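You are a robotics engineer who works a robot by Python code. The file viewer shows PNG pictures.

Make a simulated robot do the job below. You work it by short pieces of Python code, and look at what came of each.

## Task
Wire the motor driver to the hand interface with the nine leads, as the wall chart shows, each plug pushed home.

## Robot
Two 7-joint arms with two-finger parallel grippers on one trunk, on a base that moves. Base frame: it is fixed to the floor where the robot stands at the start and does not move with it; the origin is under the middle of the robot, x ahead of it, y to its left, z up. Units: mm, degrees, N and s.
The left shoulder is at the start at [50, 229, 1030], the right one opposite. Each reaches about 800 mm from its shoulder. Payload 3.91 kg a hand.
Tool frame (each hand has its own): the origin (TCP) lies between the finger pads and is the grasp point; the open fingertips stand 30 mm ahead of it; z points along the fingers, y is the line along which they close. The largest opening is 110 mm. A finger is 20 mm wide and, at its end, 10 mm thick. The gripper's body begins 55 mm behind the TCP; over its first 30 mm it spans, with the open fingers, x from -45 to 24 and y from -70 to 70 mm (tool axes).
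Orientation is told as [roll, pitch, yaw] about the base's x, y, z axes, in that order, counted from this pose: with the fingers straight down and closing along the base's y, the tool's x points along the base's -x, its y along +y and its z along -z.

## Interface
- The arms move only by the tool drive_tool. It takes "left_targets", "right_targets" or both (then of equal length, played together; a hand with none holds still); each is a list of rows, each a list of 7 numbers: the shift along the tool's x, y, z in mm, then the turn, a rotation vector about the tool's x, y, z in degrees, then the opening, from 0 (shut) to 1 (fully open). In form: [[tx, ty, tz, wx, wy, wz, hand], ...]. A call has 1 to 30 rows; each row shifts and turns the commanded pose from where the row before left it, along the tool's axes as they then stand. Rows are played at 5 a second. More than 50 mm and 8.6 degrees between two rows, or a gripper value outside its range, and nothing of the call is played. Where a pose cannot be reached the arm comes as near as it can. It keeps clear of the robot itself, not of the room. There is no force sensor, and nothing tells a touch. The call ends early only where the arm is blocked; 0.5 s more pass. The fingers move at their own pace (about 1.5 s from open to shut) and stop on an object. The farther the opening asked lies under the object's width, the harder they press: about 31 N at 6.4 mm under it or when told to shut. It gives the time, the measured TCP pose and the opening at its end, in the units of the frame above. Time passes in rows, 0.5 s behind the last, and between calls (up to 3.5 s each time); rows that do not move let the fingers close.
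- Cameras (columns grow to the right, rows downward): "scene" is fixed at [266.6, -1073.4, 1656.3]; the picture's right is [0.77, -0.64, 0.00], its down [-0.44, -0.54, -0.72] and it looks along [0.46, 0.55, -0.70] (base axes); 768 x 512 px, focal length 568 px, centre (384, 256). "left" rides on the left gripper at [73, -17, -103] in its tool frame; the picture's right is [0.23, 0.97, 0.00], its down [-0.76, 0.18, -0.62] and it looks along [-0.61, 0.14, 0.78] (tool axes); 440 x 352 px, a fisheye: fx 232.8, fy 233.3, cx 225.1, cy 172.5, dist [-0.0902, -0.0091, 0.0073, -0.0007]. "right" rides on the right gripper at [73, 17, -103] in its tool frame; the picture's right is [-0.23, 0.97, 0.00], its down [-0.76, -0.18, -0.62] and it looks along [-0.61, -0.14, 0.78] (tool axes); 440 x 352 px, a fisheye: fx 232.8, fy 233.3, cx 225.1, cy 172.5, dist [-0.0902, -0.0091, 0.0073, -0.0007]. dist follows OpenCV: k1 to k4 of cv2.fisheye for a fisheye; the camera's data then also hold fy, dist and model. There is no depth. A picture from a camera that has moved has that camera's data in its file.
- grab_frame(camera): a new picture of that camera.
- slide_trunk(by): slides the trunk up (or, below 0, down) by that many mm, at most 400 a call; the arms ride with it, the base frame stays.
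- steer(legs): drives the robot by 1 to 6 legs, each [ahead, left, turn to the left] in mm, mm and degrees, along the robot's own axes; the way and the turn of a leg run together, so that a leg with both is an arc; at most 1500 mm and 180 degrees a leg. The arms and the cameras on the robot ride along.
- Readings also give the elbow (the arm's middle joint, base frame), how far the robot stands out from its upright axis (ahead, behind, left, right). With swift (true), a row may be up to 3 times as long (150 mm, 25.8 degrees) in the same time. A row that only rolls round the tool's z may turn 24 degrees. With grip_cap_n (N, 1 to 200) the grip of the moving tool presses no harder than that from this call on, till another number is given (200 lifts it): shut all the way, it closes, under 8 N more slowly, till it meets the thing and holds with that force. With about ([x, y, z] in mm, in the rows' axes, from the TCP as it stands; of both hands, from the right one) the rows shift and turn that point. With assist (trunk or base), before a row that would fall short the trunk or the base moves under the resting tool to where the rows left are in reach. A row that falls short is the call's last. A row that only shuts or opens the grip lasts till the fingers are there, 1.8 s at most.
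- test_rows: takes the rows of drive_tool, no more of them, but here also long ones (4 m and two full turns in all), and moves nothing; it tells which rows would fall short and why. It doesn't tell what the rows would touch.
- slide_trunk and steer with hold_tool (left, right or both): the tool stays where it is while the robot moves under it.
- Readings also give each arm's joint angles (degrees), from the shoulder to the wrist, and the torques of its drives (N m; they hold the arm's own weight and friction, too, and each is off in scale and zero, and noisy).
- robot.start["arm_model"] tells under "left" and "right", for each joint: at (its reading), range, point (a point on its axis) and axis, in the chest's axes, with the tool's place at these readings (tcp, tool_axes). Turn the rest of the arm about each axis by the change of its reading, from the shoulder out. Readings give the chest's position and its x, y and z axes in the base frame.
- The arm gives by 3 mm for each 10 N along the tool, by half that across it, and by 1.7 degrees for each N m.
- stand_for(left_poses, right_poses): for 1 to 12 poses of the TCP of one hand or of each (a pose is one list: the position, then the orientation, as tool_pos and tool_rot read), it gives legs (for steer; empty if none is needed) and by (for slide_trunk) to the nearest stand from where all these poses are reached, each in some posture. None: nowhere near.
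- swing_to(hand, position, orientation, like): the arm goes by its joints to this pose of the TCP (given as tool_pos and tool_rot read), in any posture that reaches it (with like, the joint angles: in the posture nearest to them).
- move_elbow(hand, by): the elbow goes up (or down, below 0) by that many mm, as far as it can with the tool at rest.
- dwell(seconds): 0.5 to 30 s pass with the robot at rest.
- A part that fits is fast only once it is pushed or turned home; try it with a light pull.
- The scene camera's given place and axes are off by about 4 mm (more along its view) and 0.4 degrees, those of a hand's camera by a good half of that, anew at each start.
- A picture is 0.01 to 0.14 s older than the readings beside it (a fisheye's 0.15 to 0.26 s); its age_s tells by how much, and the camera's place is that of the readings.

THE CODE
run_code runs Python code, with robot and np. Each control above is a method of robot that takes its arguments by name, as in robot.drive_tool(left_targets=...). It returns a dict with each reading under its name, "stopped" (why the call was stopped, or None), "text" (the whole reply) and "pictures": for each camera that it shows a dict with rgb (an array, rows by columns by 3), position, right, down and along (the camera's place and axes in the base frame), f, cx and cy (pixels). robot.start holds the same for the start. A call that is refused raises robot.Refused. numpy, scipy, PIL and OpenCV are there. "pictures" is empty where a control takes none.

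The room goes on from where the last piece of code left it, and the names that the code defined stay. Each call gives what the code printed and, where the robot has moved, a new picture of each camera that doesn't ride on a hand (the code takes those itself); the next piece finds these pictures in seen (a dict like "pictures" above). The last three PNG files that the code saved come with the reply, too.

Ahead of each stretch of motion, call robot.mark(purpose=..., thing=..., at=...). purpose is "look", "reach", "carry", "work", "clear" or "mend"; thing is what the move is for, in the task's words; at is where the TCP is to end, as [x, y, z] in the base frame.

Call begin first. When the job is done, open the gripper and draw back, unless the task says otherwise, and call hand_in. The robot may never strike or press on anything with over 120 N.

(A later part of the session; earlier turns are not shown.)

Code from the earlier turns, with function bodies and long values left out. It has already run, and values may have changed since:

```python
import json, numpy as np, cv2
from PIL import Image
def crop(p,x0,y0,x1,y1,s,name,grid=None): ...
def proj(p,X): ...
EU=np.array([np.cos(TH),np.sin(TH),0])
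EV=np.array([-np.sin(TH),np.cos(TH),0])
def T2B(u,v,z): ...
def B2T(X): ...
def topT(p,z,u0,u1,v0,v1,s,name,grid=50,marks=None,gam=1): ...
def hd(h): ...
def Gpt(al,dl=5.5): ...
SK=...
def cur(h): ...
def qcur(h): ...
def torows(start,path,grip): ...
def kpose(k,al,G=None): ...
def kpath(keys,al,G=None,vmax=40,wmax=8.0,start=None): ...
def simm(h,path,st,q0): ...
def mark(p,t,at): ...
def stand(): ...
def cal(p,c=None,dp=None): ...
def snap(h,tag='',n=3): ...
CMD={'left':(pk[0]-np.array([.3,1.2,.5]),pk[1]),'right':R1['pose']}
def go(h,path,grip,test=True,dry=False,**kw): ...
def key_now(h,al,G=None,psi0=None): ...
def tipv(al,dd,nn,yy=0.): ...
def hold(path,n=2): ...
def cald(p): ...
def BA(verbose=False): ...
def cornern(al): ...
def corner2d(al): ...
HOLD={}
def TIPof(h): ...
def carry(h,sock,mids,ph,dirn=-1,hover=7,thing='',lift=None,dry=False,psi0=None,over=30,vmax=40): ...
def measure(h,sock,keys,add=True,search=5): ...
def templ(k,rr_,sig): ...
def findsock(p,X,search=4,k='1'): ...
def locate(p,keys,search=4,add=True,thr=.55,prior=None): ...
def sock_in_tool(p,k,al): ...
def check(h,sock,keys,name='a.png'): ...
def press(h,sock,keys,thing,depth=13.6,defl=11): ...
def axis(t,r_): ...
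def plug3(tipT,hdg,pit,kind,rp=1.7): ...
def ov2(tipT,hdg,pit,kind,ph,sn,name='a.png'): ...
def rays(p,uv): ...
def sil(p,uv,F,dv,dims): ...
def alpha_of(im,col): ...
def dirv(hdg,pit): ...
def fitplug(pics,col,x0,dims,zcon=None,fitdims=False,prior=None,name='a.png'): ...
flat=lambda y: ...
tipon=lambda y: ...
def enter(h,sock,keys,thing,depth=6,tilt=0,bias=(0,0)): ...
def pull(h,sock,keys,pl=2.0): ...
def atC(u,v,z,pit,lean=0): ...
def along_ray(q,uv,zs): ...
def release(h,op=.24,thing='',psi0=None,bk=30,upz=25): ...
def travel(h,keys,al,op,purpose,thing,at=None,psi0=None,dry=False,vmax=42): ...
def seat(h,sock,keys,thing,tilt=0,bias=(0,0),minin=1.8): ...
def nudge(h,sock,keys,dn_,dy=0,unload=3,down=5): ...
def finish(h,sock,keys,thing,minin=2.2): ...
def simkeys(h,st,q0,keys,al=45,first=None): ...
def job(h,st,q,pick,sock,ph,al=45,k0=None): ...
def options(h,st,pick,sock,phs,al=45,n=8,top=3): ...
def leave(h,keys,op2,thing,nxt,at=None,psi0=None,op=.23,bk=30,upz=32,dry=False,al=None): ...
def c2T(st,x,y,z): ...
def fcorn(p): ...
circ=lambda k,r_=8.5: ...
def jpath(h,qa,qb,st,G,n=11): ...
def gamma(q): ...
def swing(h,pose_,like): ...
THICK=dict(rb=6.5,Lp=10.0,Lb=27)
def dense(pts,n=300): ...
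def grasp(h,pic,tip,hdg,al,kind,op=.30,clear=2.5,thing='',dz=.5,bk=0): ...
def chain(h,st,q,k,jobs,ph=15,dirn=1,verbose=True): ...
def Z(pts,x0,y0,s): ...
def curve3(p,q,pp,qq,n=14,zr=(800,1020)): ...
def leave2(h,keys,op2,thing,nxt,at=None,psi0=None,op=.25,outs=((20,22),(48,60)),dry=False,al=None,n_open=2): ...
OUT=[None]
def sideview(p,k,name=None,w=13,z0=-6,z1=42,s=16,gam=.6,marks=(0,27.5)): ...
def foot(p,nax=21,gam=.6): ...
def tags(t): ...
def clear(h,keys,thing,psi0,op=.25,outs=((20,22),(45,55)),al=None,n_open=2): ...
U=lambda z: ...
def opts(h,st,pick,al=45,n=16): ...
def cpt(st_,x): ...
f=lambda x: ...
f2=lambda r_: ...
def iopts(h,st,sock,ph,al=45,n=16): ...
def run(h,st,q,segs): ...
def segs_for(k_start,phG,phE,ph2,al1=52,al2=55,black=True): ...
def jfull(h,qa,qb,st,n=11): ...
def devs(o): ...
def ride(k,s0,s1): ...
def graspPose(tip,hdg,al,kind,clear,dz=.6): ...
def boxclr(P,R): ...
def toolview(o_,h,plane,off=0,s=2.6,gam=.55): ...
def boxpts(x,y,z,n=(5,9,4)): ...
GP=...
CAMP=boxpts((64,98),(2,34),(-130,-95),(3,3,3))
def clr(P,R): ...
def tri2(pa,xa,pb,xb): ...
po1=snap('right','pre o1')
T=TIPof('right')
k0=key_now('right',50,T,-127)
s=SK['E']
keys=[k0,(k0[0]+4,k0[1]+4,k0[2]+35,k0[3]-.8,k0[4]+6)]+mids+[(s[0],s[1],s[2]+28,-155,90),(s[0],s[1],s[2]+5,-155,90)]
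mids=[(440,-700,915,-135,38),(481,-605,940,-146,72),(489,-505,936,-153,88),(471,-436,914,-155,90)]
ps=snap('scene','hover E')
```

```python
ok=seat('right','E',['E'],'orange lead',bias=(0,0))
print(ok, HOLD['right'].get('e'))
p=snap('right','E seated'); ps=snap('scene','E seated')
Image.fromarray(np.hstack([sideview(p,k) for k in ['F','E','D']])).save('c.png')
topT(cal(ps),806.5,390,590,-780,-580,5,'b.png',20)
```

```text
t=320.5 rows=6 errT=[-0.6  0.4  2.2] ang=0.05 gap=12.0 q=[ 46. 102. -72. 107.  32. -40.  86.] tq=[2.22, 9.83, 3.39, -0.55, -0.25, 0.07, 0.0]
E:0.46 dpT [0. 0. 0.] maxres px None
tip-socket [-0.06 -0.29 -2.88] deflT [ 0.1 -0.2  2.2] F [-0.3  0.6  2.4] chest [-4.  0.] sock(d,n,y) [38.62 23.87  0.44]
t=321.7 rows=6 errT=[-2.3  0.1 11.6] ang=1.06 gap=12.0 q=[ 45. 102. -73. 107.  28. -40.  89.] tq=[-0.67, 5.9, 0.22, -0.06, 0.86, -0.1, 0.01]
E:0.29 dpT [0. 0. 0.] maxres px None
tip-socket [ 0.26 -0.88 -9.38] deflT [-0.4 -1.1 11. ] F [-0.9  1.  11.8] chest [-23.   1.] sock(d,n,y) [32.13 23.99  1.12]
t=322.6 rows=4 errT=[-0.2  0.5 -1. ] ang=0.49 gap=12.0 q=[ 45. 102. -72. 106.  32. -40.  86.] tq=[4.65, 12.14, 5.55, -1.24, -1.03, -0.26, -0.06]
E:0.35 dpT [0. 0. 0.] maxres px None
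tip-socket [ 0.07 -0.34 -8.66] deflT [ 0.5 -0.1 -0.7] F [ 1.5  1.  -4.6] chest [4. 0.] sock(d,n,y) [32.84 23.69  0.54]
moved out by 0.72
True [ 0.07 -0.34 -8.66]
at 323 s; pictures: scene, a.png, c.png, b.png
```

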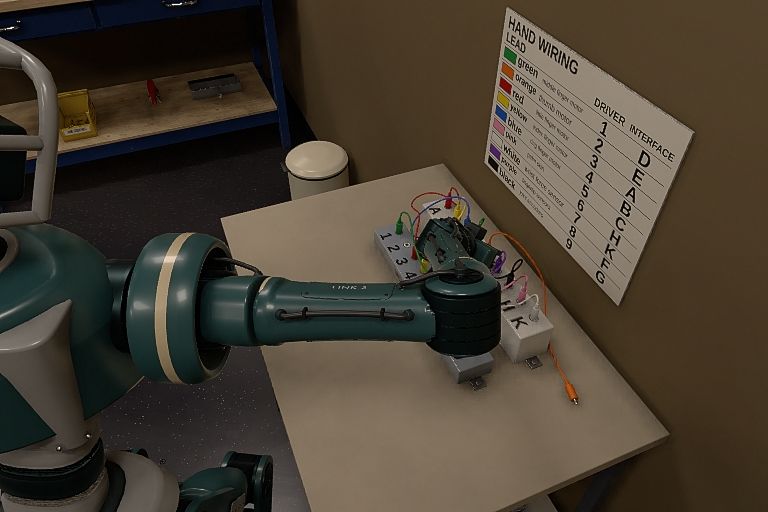

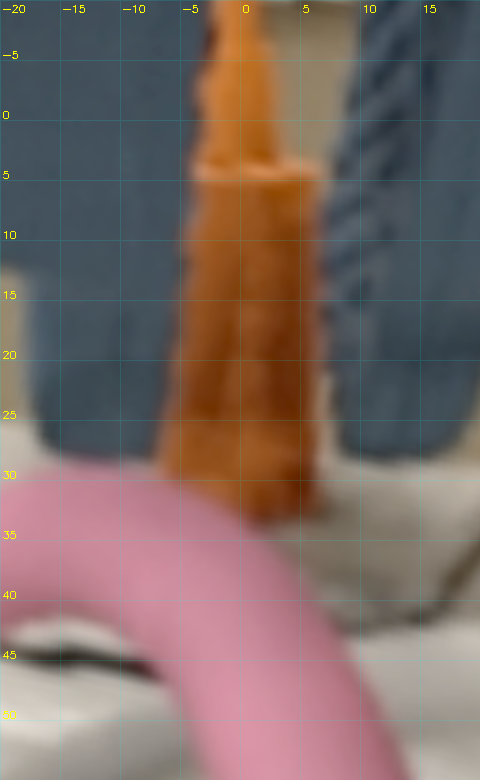

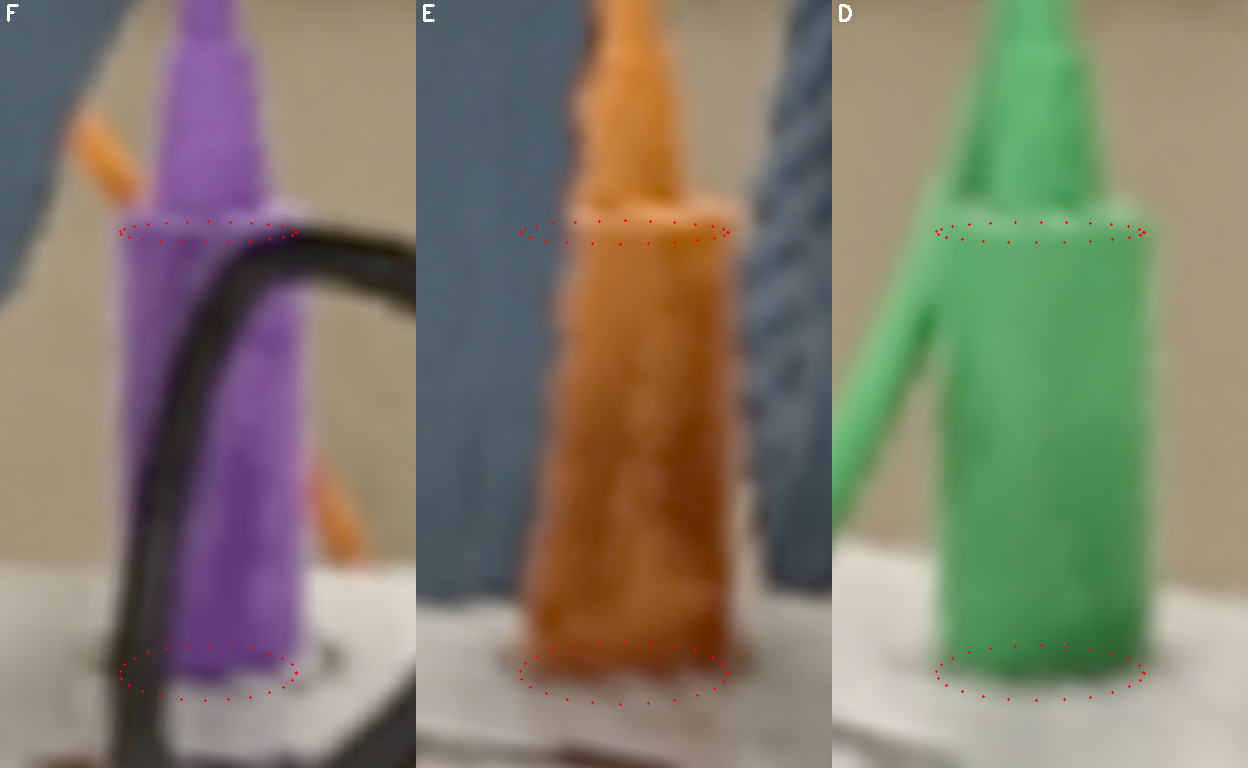

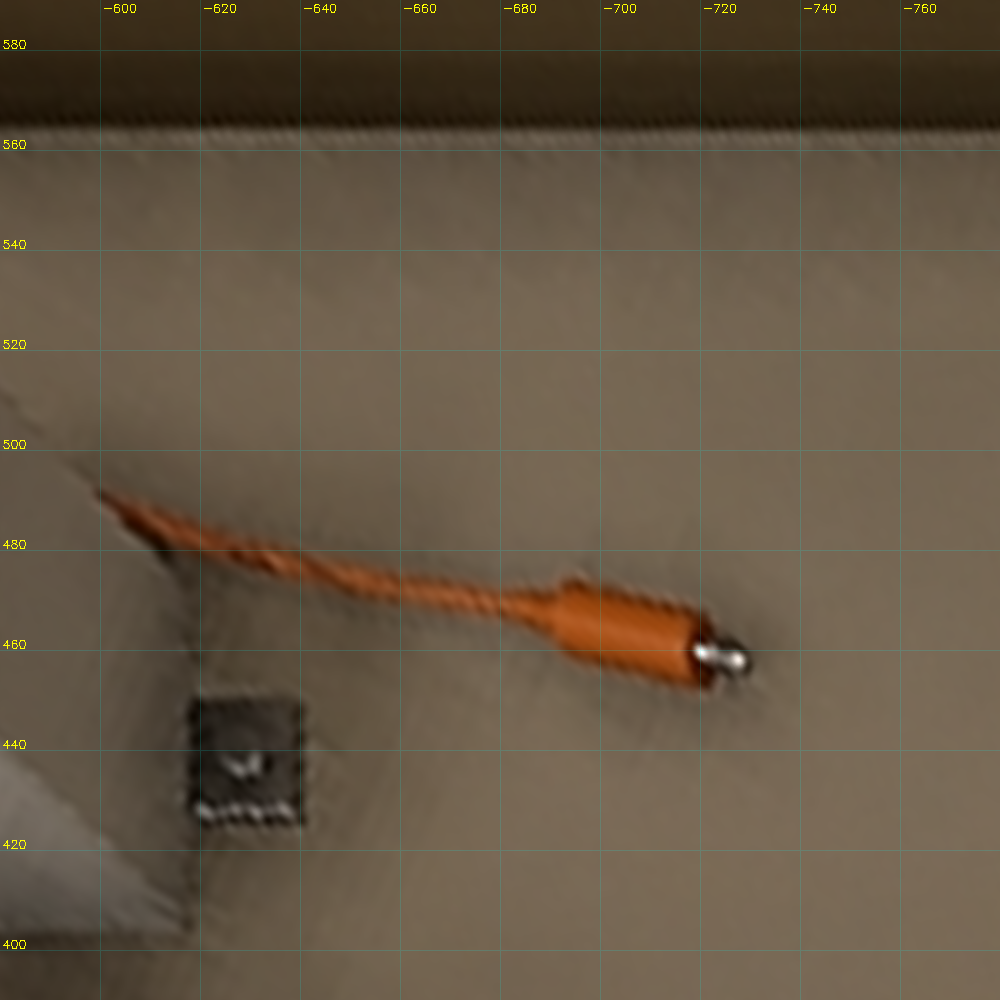

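```python
def backproj(q,px,z):
    from scipy.optimize import least_squares
    s_=least_squares(lambda x:proj(q,T2B(x[0],x[1],z))-np.array(px),[450,-600]); return s_.x.round(1)
crop(ps,490,300,590,400,10,'a.png',10)
print(backproj(cal(ps),(553,328),872),backproj(cal(ps),(520.5,338.5),872),backproj(cal(ps),(514,362.5),800))
def clr(P,R):
    W=np.array([B2T(P+R@p_) for p_ in GP2])
    def dist(lo,hi): return round(np.linalg.norm(np.maximum(np.maximum(np.array(lo)-W,W-np.array(hi)),0),axis=1).min())
    return dict(iface=dist([405,-615,800],[475,-200,873]),K=dist([447,-590,873],[460,-577,912]),Karc=dist([430,-588,900],[460,-560,930]),wall=round(579-W[:,0].max()))
GP2=np.vstack([GP,boxpts((-46,-45),(-20,20),(-95,-55),(1,9,17)),boxpts((-25,-25),(-57,57),(-100,-54),(1,20,12))])
for al in (58,60,62,65,68):
    print(al,[(hg,clr(*graspPose((458,-729),hg,al,THICK,3))) for hg in(-103,-108,-112)])
for al in (58,60,62,65,68):
    dt=corner2d(al)+3+10; T=tipv(al,dt,cornern(al)-6.5); P,R=kpose((*SK['2'][:2],SK['2'][2]-10,25-180,90),al,T)
    W=np.array([B2T(P+R@p_) for p_ in CAMP]); print(al,'cam',W.min(0).round(),W.max(0).round(),'lens',B2T(P+R@np.array([73,17,-103])).round())
```

```text
[ 473.  -616.2] [ 408.3 -614.1] [ 408.9 -612.9]
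58 [(-103, {'iface': 0, 'K': 13, 'Karc': 12, 'wall': 40}), (-108, {'iface': 0, 'K': 17, 'Karc': 17, 'wall': 32}), (-112, {'iface': 6, 'K': 14, 'Karc': 16, 'wall': 25})]
60 [(-103, {'iface': 0, 'K': 15, 'Karc': 16, 'wall': 41}), (-108, {'iface': 0, 'K': 21, 'Karc': 20, 'wall': 33}), (-112, {'iface': 7, 'K': 17, 'Karc': 19, 'wall': 28})]
62 [(-103, {'iface': 2, 'K': 17, 'Karc': 20, 'wall': 42}), (-108, {'iface': 3, 'K': 24, 'Karc': 24, 'wall': 34}), (-112, {'iface': 7, 'K': 21, 'Karc': 22, 'wall': 29})]
65 [(-103, {'iface': 7, 'K': 21, 'Karc': 23, 'wall': 43}), (-108, {'iface': 7, 'K': 27, 'Karc': 28, 'wall': 36}), (-112, {'iface': 10, 'K': 26, 'Karc': 27, 'wall': 31})]
68 [(-103, {'iface': 11, 'K': 26, 'Karc': 28, 'wall': 44}), (-108, {'iface': 12, 'K': 30, 'Karc': 32, 'wall': 38}), (-112, {'iface': 13, 'K': 31, 'Karc': 32, 'wall': 33})]
58 cam [ 156. -366.  835.] [ 213. -317.  882.] lens [ 196. -337.  860.]
60 cam [ 156. -366.  829.] [ 213. -317.  876.] lens [ 196. -337.  855.]
62 cam [ 157. -366.  824.] [ 213. -317.  870.] lens [ 196. -337.  850.]
65 cam [ 158. -365.  816.] [ 213. -317.  862.] lens [ 197. -337.  842.]
68 cam [ 160. -364.  808.] [ 214. -316.  853.] lens [ 198. -336.  834.]
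at 323 s; pictures: a.png
```

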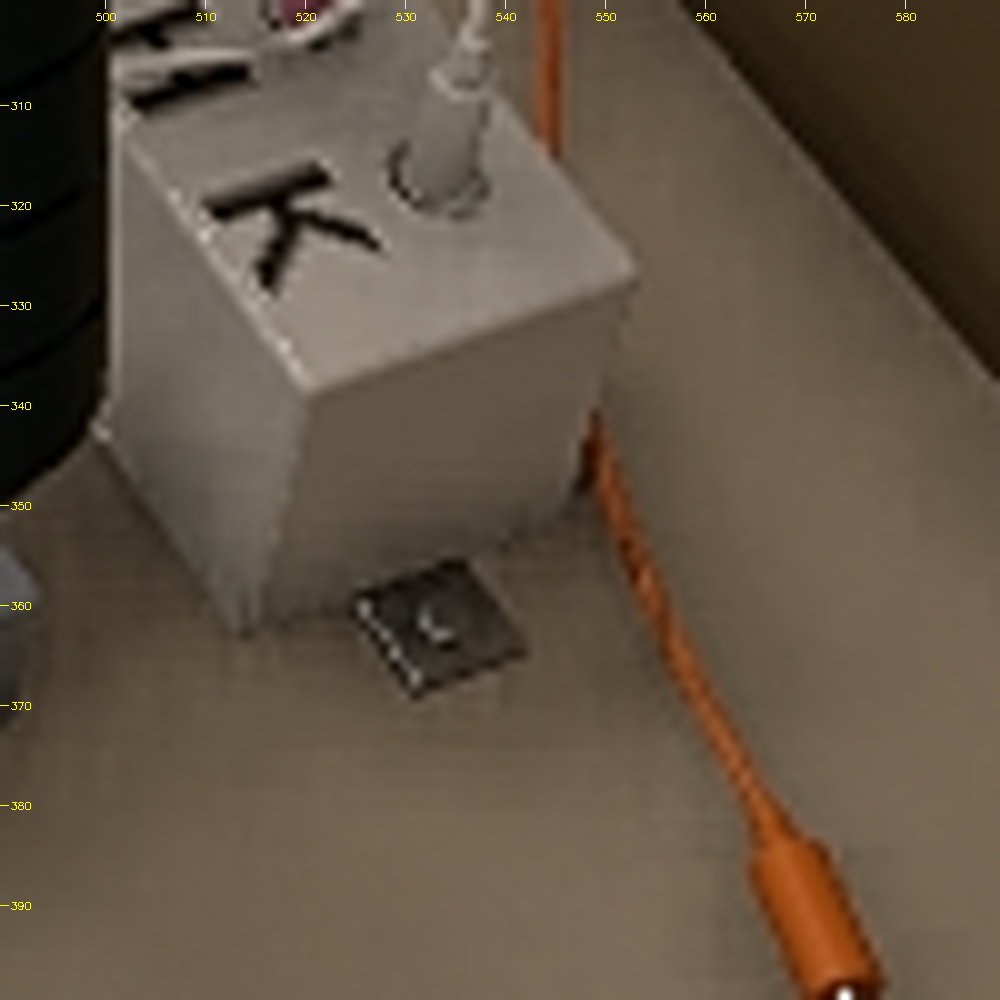

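```python
al2=65; Pg,Rg=graspPose((458,-729),-106,al2,THICK,3); gk=B2T(Pg+Rg@Gpt(al2)); print(gk)
k0=key_now('right',50,psi0=-155); print(np.round(k0,1))
# express the way out in al2 terms: same tool pose, pitch key shifts by (al2-50)
k0b=key_now('right',al2,psi0=-155); print(np.round(k0b,1))
b=hd(k0b[3]); b=np.array([b@EU,b@EV])
outs=[(k0b[0]+x*b[0],k0b[1]+x*b[1],k0b[2]+z,k0b[3],k0b[4]) for x,z in((22,20),(46,58))]
ks2=[(415,-520,1000,-145,80),(440,-650,985,-122,32),(gk[0]-2,gk[1]-8,gk[2]+95,-107,3),(gk[0]-1,gk[1]-3,gk[2]+45,-106,0)]
path=kpath([k0b]+outs+ks2,al2,vmax=42,wmax=8.3)
for P,R in path: print(B2T(P).round(),clr(P,R),'cam',np.array([B2T(P+R@c_) for c_ in CAMP]).min(0).round())
o1_=simm('right',path,stand(),qcur('right')); print(o1_)
o2_=simm('right',kpath([ks2[-1],(*gk,-106,0)],al2),stand(),o1_['q']); print(o2_)
dt=corner2d(al2)+3+10; T=tipv(al2,dt,cornern(al2)-6.5); s=SK['2']
for pe in(-120,-135,-150,-165,-180):
    keys=[(458,-729,806.5,-106,0),(458,-735,850,-107,5),(475,-690,950,-115,30),(490,-580,1000,-125,55),(475,-450,1010,(pe-130)/2,75),(400,-340,980,pe,88),(s[0],s[1],s[2]+50,pe,90),(s[0],s[1],s[2]-10,pe,90)]
    print(pe,simm('right',kpath(keys,al2,T),stand(),o2_['q']))
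```

```text
[ 466.58 -699.08  805.7 ]
[ 454.7 -416.1  896.6 -155.    89.9]
[ 454.9 -416.   898.  -155.    74.9]
[ 418. -433.  922.] {'iface': 67, 'K': 92, 'Karc': 65, 'wall': 160} cam [ 256. -500.  909.]
[ 396. -441.  954.] {'iface': 104, 'K': 115, 'Karc': 85, 'wall': 182} cam [ 234. -508.  940.]
[ 392. -465.  984.] {'iface': 131, 'K': 124, 'Karc': 96, 'wall': 185} cam [ 231. -535.  967.]
[ 393. -500. 1000.] {'iface': 143, 'K': 126, 'Karc': 101, 'wall': 182} cam [ 235. -582.  978.]
[ 395. -539. 1008.] {'iface': 148, 'K': 129, 'Karc': 106, 'wall': 175} cam [ 243. -632.  982.]
[ 400. -574. 1009.] {'iface': 156, 'K': 140, 'Karc': 118, 'wall': 161} cam [ 255. -679.  995.]
[ 405. -596. 1011.] {'iface': 165, 'K': 150, 'Karc': 129, 'wall': 147} cam [ 267. -706. 1013.]
[ 411. -611. 1012.] {'iface': 174, 'K': 158, 'Karc': 138, 'wall': 134} cam [ 280. -724. 1031.]
[ 416. -624. 1012.] {'iface': 181, 'K': 164, 'Karc': 144, 'wall': 121} cam [ 295. -736. 1049.]
[ 422. -636. 1012.] {'iface': 187, 'K': 166, 'Karc': 146, 'wall': 109} cam [ 311. -744. 1065.]
[ 428. -647. 1011.] {'iface': 191, 'K': 164, 'Karc': 144, 'wall': 97} cam [ 328. -750. 1080.]
[ 435. -660. 1009.] {'iface': 192, 'K': 159, 'Karc': 141, 'wall': 86} cam [ 347. -754. 1092.]
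[ 442. -673. 1001.] {'iface': 182, 'K': 147, 'Karc': 130, 'wall': 74} cam [ 366. -758. 1096.]
[ 450. -686.  987.] {'iface': 163, 'K': 130, 'Karc': 114, 'wall': 61} cam [ 384. -763. 1089.]
[ 458. -698.  966.] {'iface': 137, 'K': 107, 'Karc': 92, 'wall': 50} cam [ 401. -764. 1074.]
[ 465. -705.  934.] {'iface': 98, 'K': 75, 'Karc': 64, 'wall': 42} cam [ 415. -759. 1045.]
[ 466. -702.  894.] {'iface': 56, 'K': 46, 'Karc': 41, 'wall': 40} cam [ 420. -749. 1007.]
[ 467. -699.  877.] {'iface': 37, 'K': 36, 'Karc': 31, 'wall': 40} cam [ 420. -745.  990.]
{'m': 5, 'e': np.float64(0.0), 'ok': True, 'jump': 21, 'q': array([-42., 112., -34.,  52., -40.,  66., 121.])}
{'m': 13, 'e': np.float64(0.0), 'ok': True, 'jump': 12, 'q': array([-53., 102.,  -8.,  47., -58.,  70., 127.])}
-120 {'m': 19, 'e': np.float64(0.0), 'ok': True, 'jump': 23, 'q': array([ 41.,  91., -79., 110., -30., -27., 121.])}
-135 {'m': 16, 'e': np.float64(0.0), 'ok': True, 'jump': 22, 'q': array([ 18.,  85., -53., 115., -13., -48., 108.])}
-150 {'m': 13, 'e': np.float64(0.0), 'ok': True, 'jump': 23, 'q': array([  1.,  68., -26., 115.,  -8., -67.,  91.])}
-165 {'m': 2, 'e': np.float64(0.6), 'ok': True, 'jump': 22, 'q': array([-64., 145.,   6., 112.,  28., -73., 160.])}
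-180 {'m': 2, 'e': np.float64(22.4), 'ok': True, 'jump': 24, 'q': array([-64., 145.,  13., 107.,  45., -75., 155.])}
at 323 s; pictures: none, as the robot has not moved
```

```python
ks2=[(400,-520,995,-146,52),(435,-650,985,-122,22),(gk[0]-3,gk[1]-8,gk[2]+95,-107,2),(gk[0]-1,gk[1]-3,gk[2]+45,-106,0)]
path=kpath([k0b]+outs+ks2,al2,vmax=42,wmax=8.3)
q=qcur('right')
for P,R in path:
    o_=simm('right',[(P,R)],stand(),q); q=o_['q']; print(B2T(P).round(),clr(P,R),'cam',np.array([B2T(P+R@c_) for c_ in CAMP]).min(0).round(),q)
o1_=simm('right',path,stand(),qcur('right')); print(o1_)
o2_=simm('right',kpath([ks2[-1],(*gk,-106,0)],al2),stand(),o1_['q']); print(o2_)
for pe in(-120,-135,-145,-155,-165,-180):
    keys=[(458,-729,806.5,-106,0),(458,-735,850,-107,5),(475,-690,950,-115,20),(490,-580,1000,-125,38),(475,-450,1010,(pe-135)/2,58),(400,-340,980,pe,80),(s[0],s[1],s[2]+50,pe,90),(s[0],s[1],s[2]-10,pe,90)]
    print(pe,simm('right',kpath(keys,al2,T),stand(),o2_['q']))
rows=torows(CMD['right'],path,.3); print(robot.test_rows(right_targets=rows)['text'])
```

```text
[ 418. -433.  922.] {'iface': 67, 'K': 92, 'Karc': 65, 'wall': 160} cam [ 256. -500.  909.] [ 45. 105. -72. 111.  32. -42.  87.]
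[ 397. -441.  954.] {'iface': 103, 'K': 114, 'Karc': 84, 'wall': 181} cam [ 235. -508.  941.] [ 46. 111. -69. 118.  36. -44.  85.]
[ 386. -463.  984.] {'iface': 137, 'K': 131, 'Karc': 103, 'wall': 188} cam [ 226. -532.  977.] [ 46. 118. -66. 121.  49. -42.  76.]
[ 384. -488. 1000.] {'iface': 158, 'K': 141, 'Karc': 116, 'wall': 181} cam [ 229. -562. 1011.] [ 43. 124. -62. 118.  72. -38.  56.]
[ 384. -511. 1010.] {'iface': 173, 'K': 151, 'Karc': 127, 'wall': 172} cam [ 236. -589. 1038.] [ 44. 126. -61. 113.  91. -43.  35.]
[ 386. -537. 1014.] {'iface': 181, 'K': 156, 'Karc': 134, 'wall': 161} cam [ 248. -618. 1058.] [ 49. 126. -62. 108. 101. -53.  20.]
[ 392. -565. 1016.] {'iface': 187, 'K': 161, 'Karc': 140, 'wall': 146} cam [ 266. -649. 1074.] [ 54. 124. -64. 101. 106. -63.   7.]
[ 402. -592. 1016.] {'iface': 191, 'K': 163, 'Karc': 143, 'wall': 129} cam [ 289. -677. 1086.] [ 56. 121. -64.  93. 108. -72.  -4.]
[ 413. -618. 1015.] {'iface': 194, 'K': 161, 'Karc': 142, 'wall': 111} cam [ 313. -702. 1097.] [ 55. 119. -64.  85. 108. -80. -14.]
[ 424. -641. 1012.] {'iface': 194, 'K': 157, 'Karc': 139, 'wall': 95} cam [ 338. -722. 1105.] [ 52. 116. -62.  78. 107. -86. -24.]
[ 434. -661. 1009.] {'iface': 187, 'K': 149, 'Karc': 131, 'wall': 79} cam [ 359. -737. 1109.] [ 47. 113. -59.  71. 106. -90. -32.]
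[ 445. -678.  994.] {'iface': 166, 'K': 131, 'Karc': 114, 'wall': 64} cam [ 380. -748. 1099.] [ 40. 110. -57.  65. 103. -92. -40.]
[ 455. -694.  969.] {'iface': 136, 'K': 104, 'Karc': 89, 'wall': 51} cam [ 400. -755. 1079.] [ 34. 106. -56.  60. 100. -91. -46.]
[ 464. -704.  933.] {'iface': 96, 'K': 72, 'Karc': 62, 'wall': 43} cam [ 415. -756. 1045.] [ 29. 101. -55.  56.  96. -89. -50.]
[ 466. -702.  894.] {'iface': 55, 'K': 46, 'Karc': 41, 'wall': 40} cam [ 420. -749. 1007.] [ 26.  96. -55.  53.  93. -87. -50.]
[ 467. -699.  877.] {'iface': 37, 'K': 36, 'Karc': 31, 'wall': 40} cam [ 420. -745.  990.] [ 25.  94. -54.  52.  92. -86. -49.]
{'m': 21, 'e': np.float64(0.0), 'ok': True, 'jump': 23, 'q': array([ 25.,  94., -54.,  52.,  92., -86., -49.])}
{'m': 30, 'e': np.float64(0.0), 'ok': True, 'jump': 3, 'q': array([ 23.,  88., -54.,  47.,  91., -82., -50.])}
-120 {'m': 26, 'e': np.float64(0.0), 'ok': True, 'jump': 31, 'q': array([ 57.,  91., -96., 110., -29., -27., 120.])}
-135 {'m': 22, 'e': np.float64(0.0), 'ok': True, 'jump': 21, 'q': array([ 36.,  86., -72., 115., -13., -48., 110.])}
-145 {'m': 21, 'e': np.float64(0.0), 'ok': True, 'jump': 18, 'q': array([ 25.,  80., -57., 116.,  -7., -61., 105.])}
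-155 {'m': 22, 'e': np.float64(0.0), 'ok': True, 'jump': 20, 'q': array([ 17.,  71., -44., 115.,  -6., -74.,  98.])}
-165 {'m': 24, 'e': np.float64(0.0), 'ok': True, 'jump': 19, 'q': array([ 16.,  60., -37., 112.,  -8., -85.,  93.])}
-180 {'m': 8, 'e': np.float64(0.0), 'ok': True, 'jump': 19, 'q': array([  24.,   50.,  -38.,  104.,  -12., -100.,   93.])}
every row is in reach
at 323 s; pictures: scene
```

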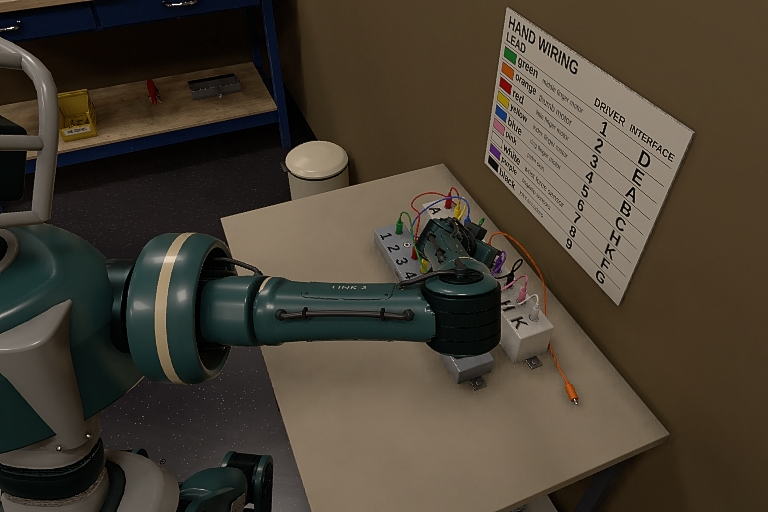

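```python
r=leave2('right',ks2,.28,'orange lead','orange lead',at=Pg,psi0=-155,op=.25,outs=((22,20),(46,58)),al=al2)
po2=snap('right','pre o2'); ps=snap('scene','pre o2')
topT(cal(po2),806.5,420,510,-760,-660,10,'a.png',10)
crop(OUT[0],0,0,440,260,3,'b.png'); crop(ps,360,170,640,450,4,'c.png')
```

```text
t=324.7 rows=7 errT=[0.5 0.7 1. ] ang=0.17 gap=27.3 q=[ 43. 127. -61. 113.  91. -42.  35.] tq=[0.58, 9.5, 4.29, -1.34, -0.29, 0.5, 0.01]
t=327.5 rows=13 errT=[-1.7 -1.3  1.7] ang=0.27 gap=31.6 q=[ 27.  95. -57.  52.  93. -85. -49.] tq=[2.77, 16.9, 2.43, -1.22, -0.23, -0.3, 0.02]
at 328 s; pictures: scene, a.png, b.png, c.png
```

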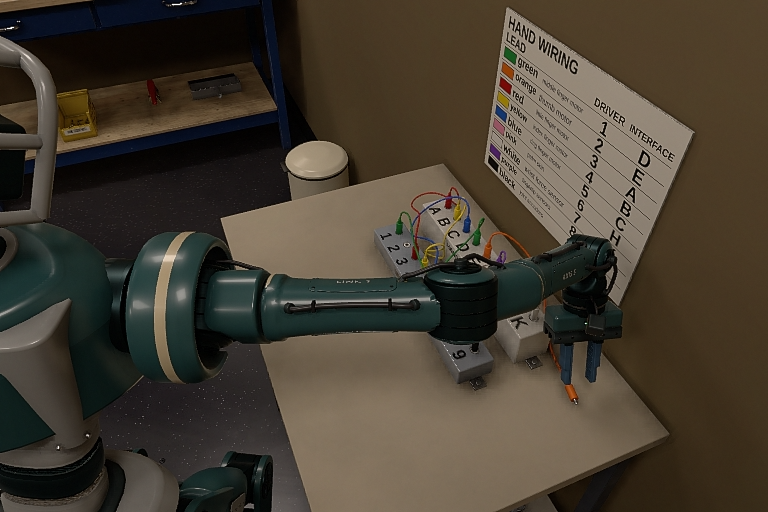

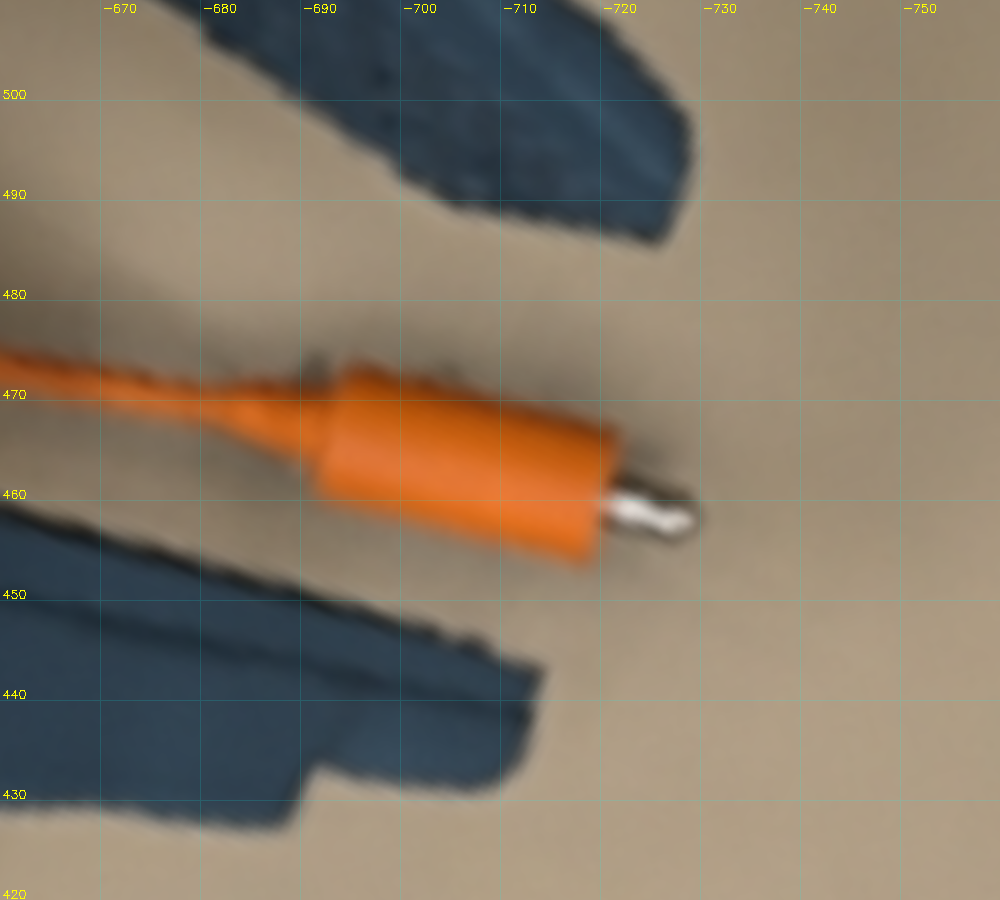

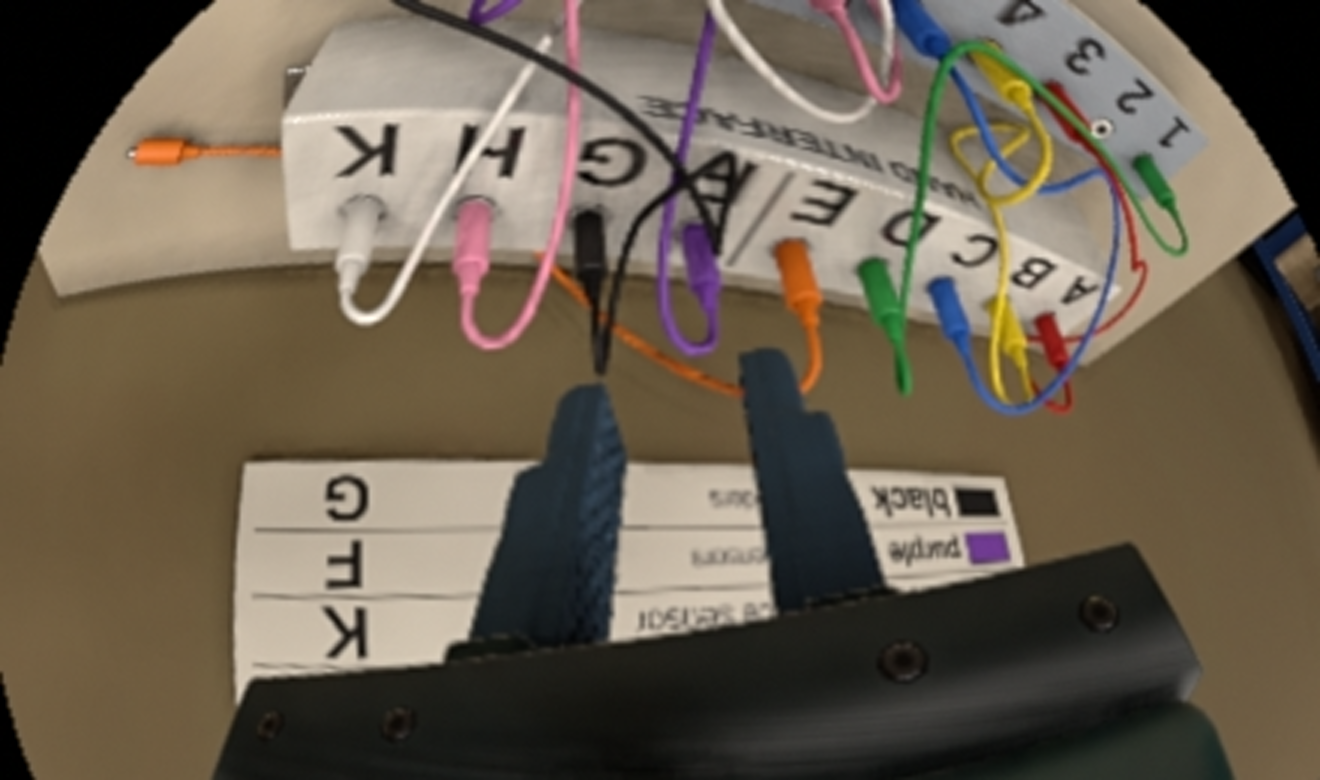

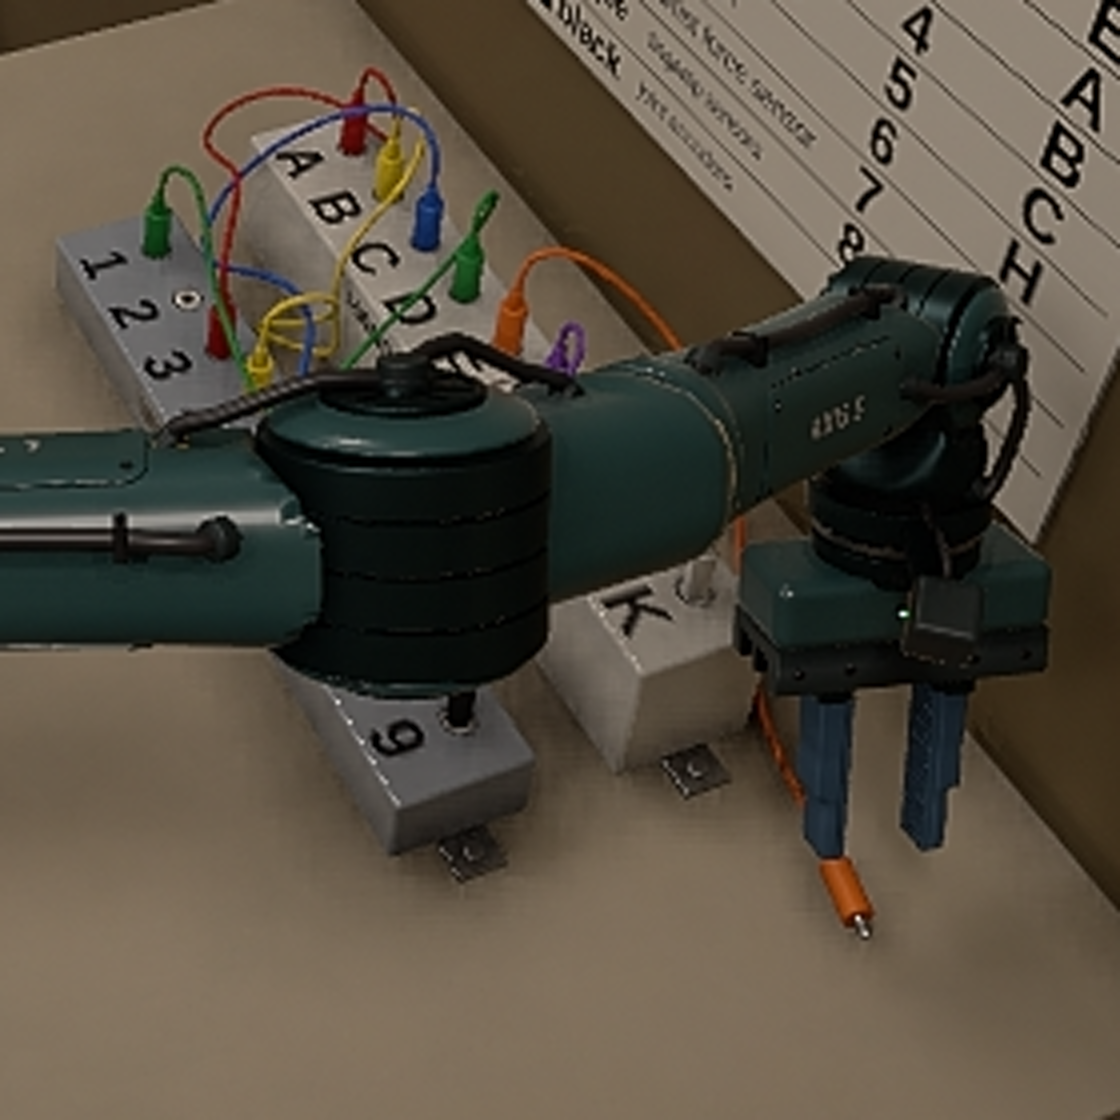

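```python
print(clr(*graspPose((457.9,-730.1),-105.5,65,THICK,3)))
r=grasp('right',po2,(457.9,-730.1),-105.5,65,THICK,op=.28,clear=3,thing='orange lead',dz=.6)
print(clr(*cur('right')))
ps2=snap('scene','grip o2'); crop(ps2,480,250,640,430,5,'c.png')
```

```text
{'iface': 8, 'K': 24, 'Karc': 26, 'wall': 40}
t=329.6 rows=7 errT=[ 0.7 -1.   1.7] ang=0.25 gap=12.7 q=[ 26.  88. -57.  46.  91. -82. -50.] tq=[2.94, 15.69, 1.97, -1.53, -0.48, -0.12, 0.01]
corner z 800.08 chest [-0.0003, 0.0002, 1.0] n 24.69508128342733 d 34.741625722587486
{'iface': 8, 'K': 25, 'Karc': 27, 'wall': 38}
at 330 s; pictures: scene, a.png, b.png, c.png
```

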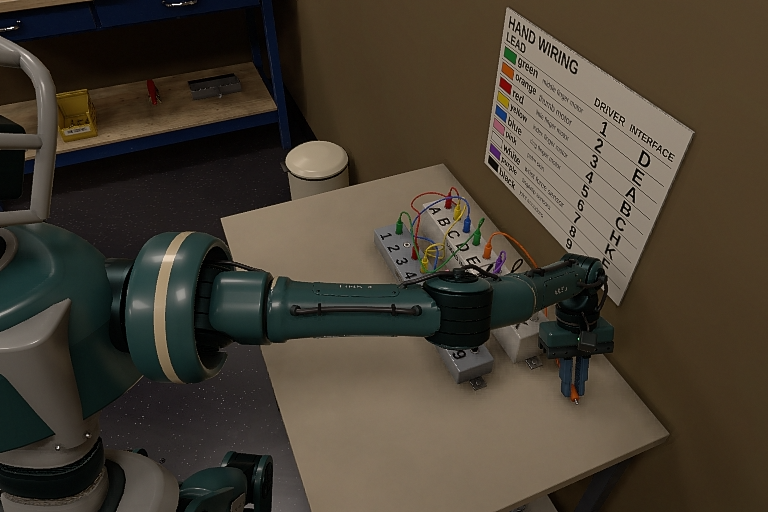

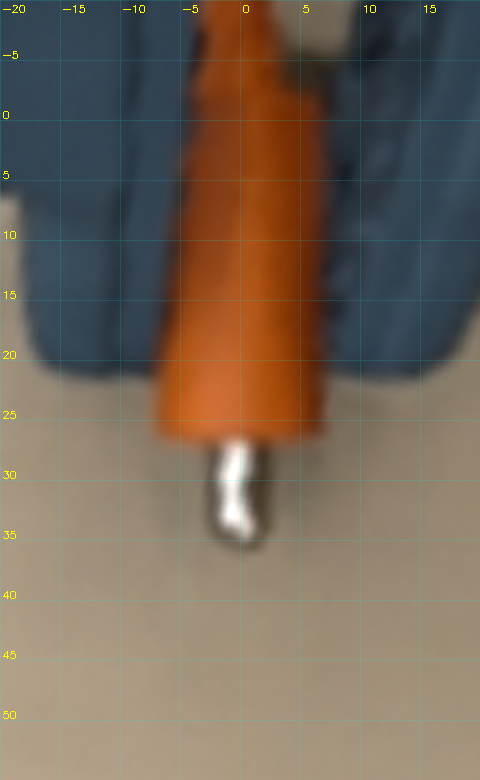

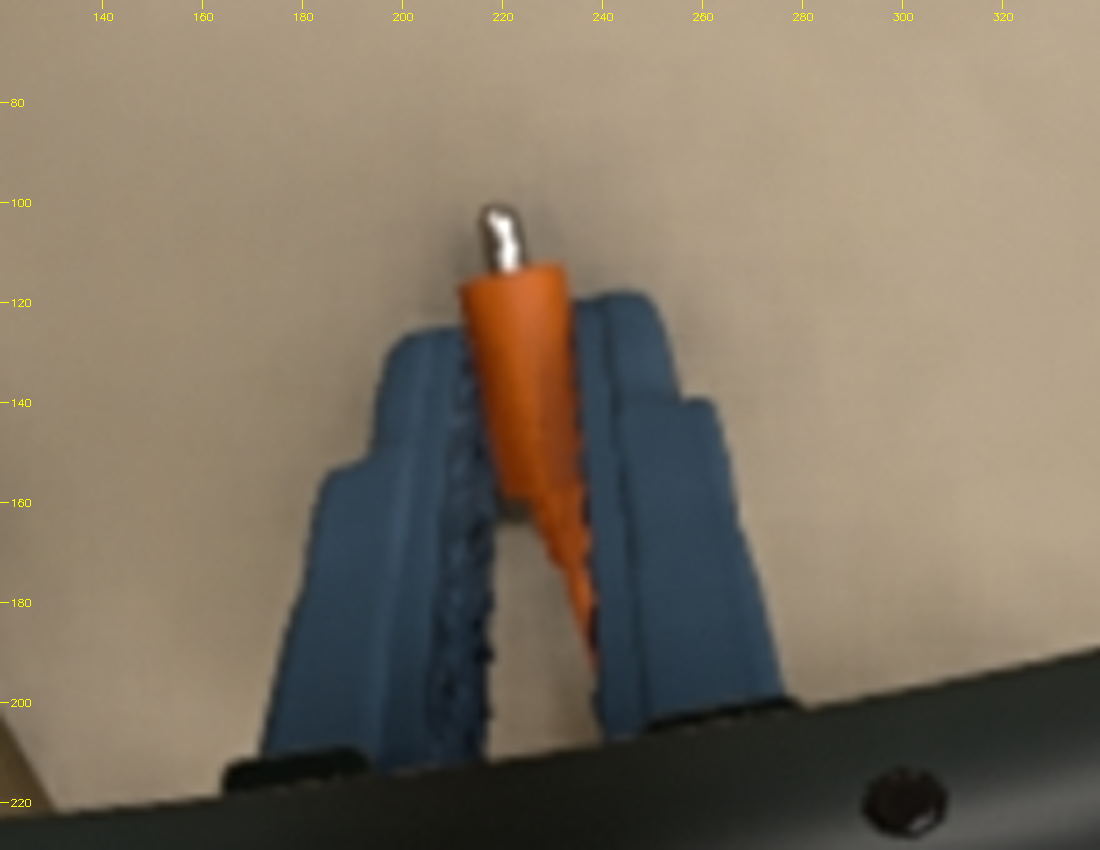

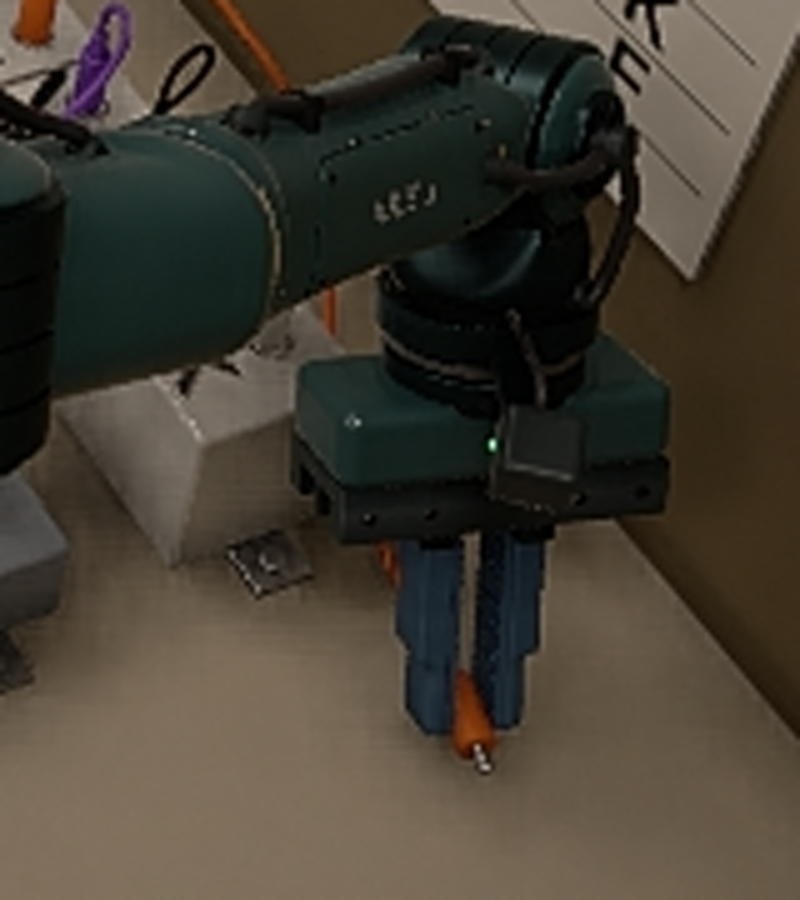

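```python
HOLD['right'].update(d=35.9,n=24.0,y=.25)
_=locate(OUT[0],['2'],3,add=False)
H=HOLD['right']; T=TIPof('right'); k0=key_now('right',65,T,-106); s=SK['2']; pe=-166; fr=np.array([np.cos(np.radians(pe)),np.sin(np.radians(pe))])
keysC=[k0,(k0[0],k0[1]-2,k0[2]+60,k0[3]-.5,4),(472,-700,950,-113,18),(486,-590,980,-124,38),(478,-455,985,-140,56),(400,-380,975,-155,74),(s[0]+22*fr[0],s[1]+22*fr[1]-8,915,pe+1,88),(s[0]+20*fr[0],s[1]+20*fr[1],s[2]+22,pe,90)]
pathC=kpath(keysC,65,T); q=qcur('right')
for P,R in pathC:
    o_=simm('right',[(P,R)],stand(),q); q=o_['q']; print(B2T(P+R@T).round(),clr(P,R),'cam',np.array([B2T(P+R@c_) for c_ in CAMP]).min(0).round(),q)
print(go('right',pathC,0,dry=True))
```

```text
2:0.24 dpT [0. 0. 0.] maxres px None
[ 459. -732.  827.] {'iface': 18, 'K': 28, 'Karc': 29, 'wall': 38} cam [ 422. -746.  964.] [ 26.  91. -57.  49.  92. -83. -50.]
[ 459. -732.  863.] {'iface': 54, 'K': 46, 'Karc': 42, 'wall': 39} cam [ 420. -753. 1001.] [ 26.  97. -56.  53.  97. -84. -50.]
[ 461. -727.  899.] {'iface': 95, 'K': 70, 'Karc': 59, 'wall': 37} cam [ 419. -759. 1037.] [ 27. 101. -55.  54. 101. -85. -51.]
[ 467. -714.  932.] {'iface': 136, 'K': 105, 'Karc': 89, 'wall': 32} cam [ 419. -758. 1069.] [ 28. 103. -50.  53. 103. -88. -51.]
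[ 474. -693.  955.] {'iface': 168, 'K': 133, 'Karc': 116, 'wall': 29} cam [ 417. -750. 1090.] [ 30. 104. -46.  52. 106. -89. -48.]
[ 480. -659.  968.] {'iface': 187, 'K': 148, 'Karc': 130, 'wall': 28} cam [ 412. -730. 1097.] [ 32. 105. -44.  53. 108. -87. -43.]
[ 485. -619.  977.] {'iface': 193, 'K': 156, 'Karc': 137, 'wall': 28} cam [ 404. -703. 1096.] [ 35. 105. -43.  57. 109. -84. -35.]
[ 486. -577.  981.] {'iface': 195, 'K': 156, 'Karc': 138, 'wall': 33} cam [ 391. -671. 1089.] [ 39. 105. -44.  64. 109. -78. -26.]
[ 485. -536.  983.] {'iface': 194, 'K': 156, 'Karc': 137, 'wall': 42} cam [ 377. -633. 1081.] [ 41. 105. -45.  70. 107. -72. -15.]
[ 482. -495.  984.] {'iface': 193, 'K': 157, 'Karc': 137, 'wall': 53} cam [ 361. -593. 1072.] [ 42. 104. -44.  77. 102. -66.  -3.]
[ 478. -457.  985.] {'iface': 189, 'K': 158, 'Karc': 136, 'wall': 68} cam [ 342. -553. 1060.] [ 41. 104. -43.  84.  95. -60.  11.]
[ 464. -430.  984.] {'iface': 183, 'K': 159, 'Karc': 135, 'wall': 95} cam [ 314. -521. 1045.] [ 40. 106. -45.  93.  85. -53.  28.]
[ 437. -408.  981.] {'iface': 174, 'K': 164, 'Karc': 138, 'wall': 135} cam [ 275. -492. 1028.] [ 39. 108. -46. 105.  70. -50.  51.]
[ 408. -387.  977.] {'iface': 167, 'K': 181, 'Karc': 151, 'wall': 177} cam [ 237. -463. 1010.] [ 38. 106. -45. 114.  54. -55.  71.]
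[ 382. -364.  970.] {'iface': 165, 'K': 205, 'Karc': 175, 'wall': 214} cam [ 205. -431.  991.] [ 37. 100. -44. 121.  41. -65.  83.]
[ 357. -342.  958.] {'iface': 168, 'K': 232, 'Karc': 202, 'wall': 249} cam [ 175. -401.  969.] [ 36.  92. -43. 125.  30. -78.  90.]
[ 333. -321.  942.] {'iface': 173, 'K': 259, 'Karc': 231, 'wall': 281} cam [ 149. -373.  943.] [ 35.  81. -44. 126.  20. -89.  92.]
[ 318. -303.  915.] {'iface': 172, 'K': 279, 'Karc': 252, 'wall': 304} cam [ 132. -349.  908.] [ 34.  72. -47. 124.   9. -95.  94.]
[ 318. -295.  879.] {'iface': 157, 'K': 278, 'Karc': 252, 'wall': 307} cam [ 133. -338.  867.] [ 31.  68. -50. 120.   1. -94.  97.]
[ 320. -294.  862.] {'iface': 149, 'K': 276, 'Karc': 251, 'wall': 306} cam [ 134. -337.  849.] [ 29.  66. -50. 118.  -2. -93.  98.]
test ok 20
True
at 330 s; pictures: scene
```

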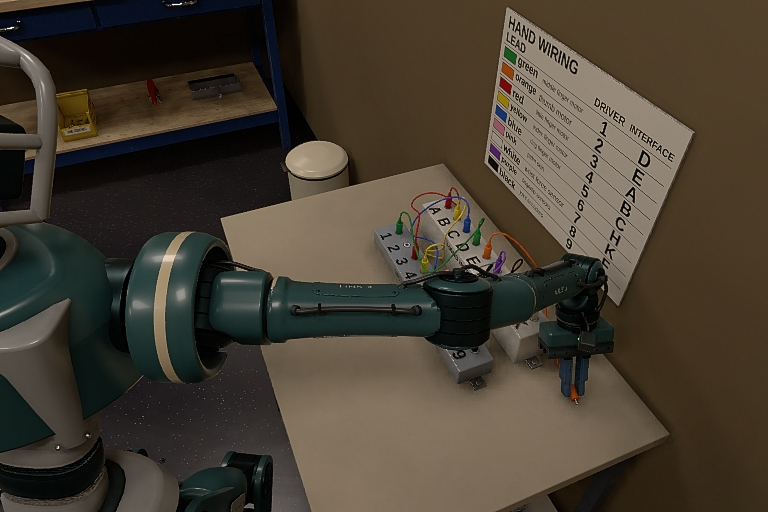

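```python
keysC=[k0,(k0[0]-1,k0[1]-2,k0[2]+60,k0[3]-.5,4),(465,-700,950,-113,18),(477,-590,982,-124,38),(474,-455,988,-140,56),(400,-380,978,-155,74),(s[0]+22*fr[0],s[1]+22*fr[1]-8,915,pe+1,88),(s[0]+20*fr[0],s[1]+20*fr[1],s[2]+20,pe,90)]
pathC=kpath(keysC,65,T); print(min(clr(P,R)['wall'] for P,R in pathC), simm('right',pathC,stand(),qcur('right')))
mark('carry','orange lead',kpose((s[0],s[1],s[2]+5,pe,90),65,T)[0])
r=go('right',hold(pathC),0)
p=measure('right','2',['2'],add=False,search=3)
ps=snap('scene','front of 2'); crop(ps,360,170,600,370,5,'c.png')
```

```text
36 {'m': 18, 'e': np.float64(0.0), 'ok': True, 'jump': 22, 'q': array([ 29.,  66., -51., 118.,  -2., -93.,  98.])}
t=334.2 rows=22 errT=[-0.8 -2.3 -1. ] ang=0.37 gap=12.7 q=[ 24.  66. -45. 118.  -2. -93.  97.] tq=[6.13, 8.07, 3.51, 1.89, -1.03, -0.09, 0.05]
2:0.45 dpT [0. 0. 0.] maxres px None
tip-socket [-20.    -6.95  19.45]
at 334 s; pictures: scene, a.png, b.png, c.png
```

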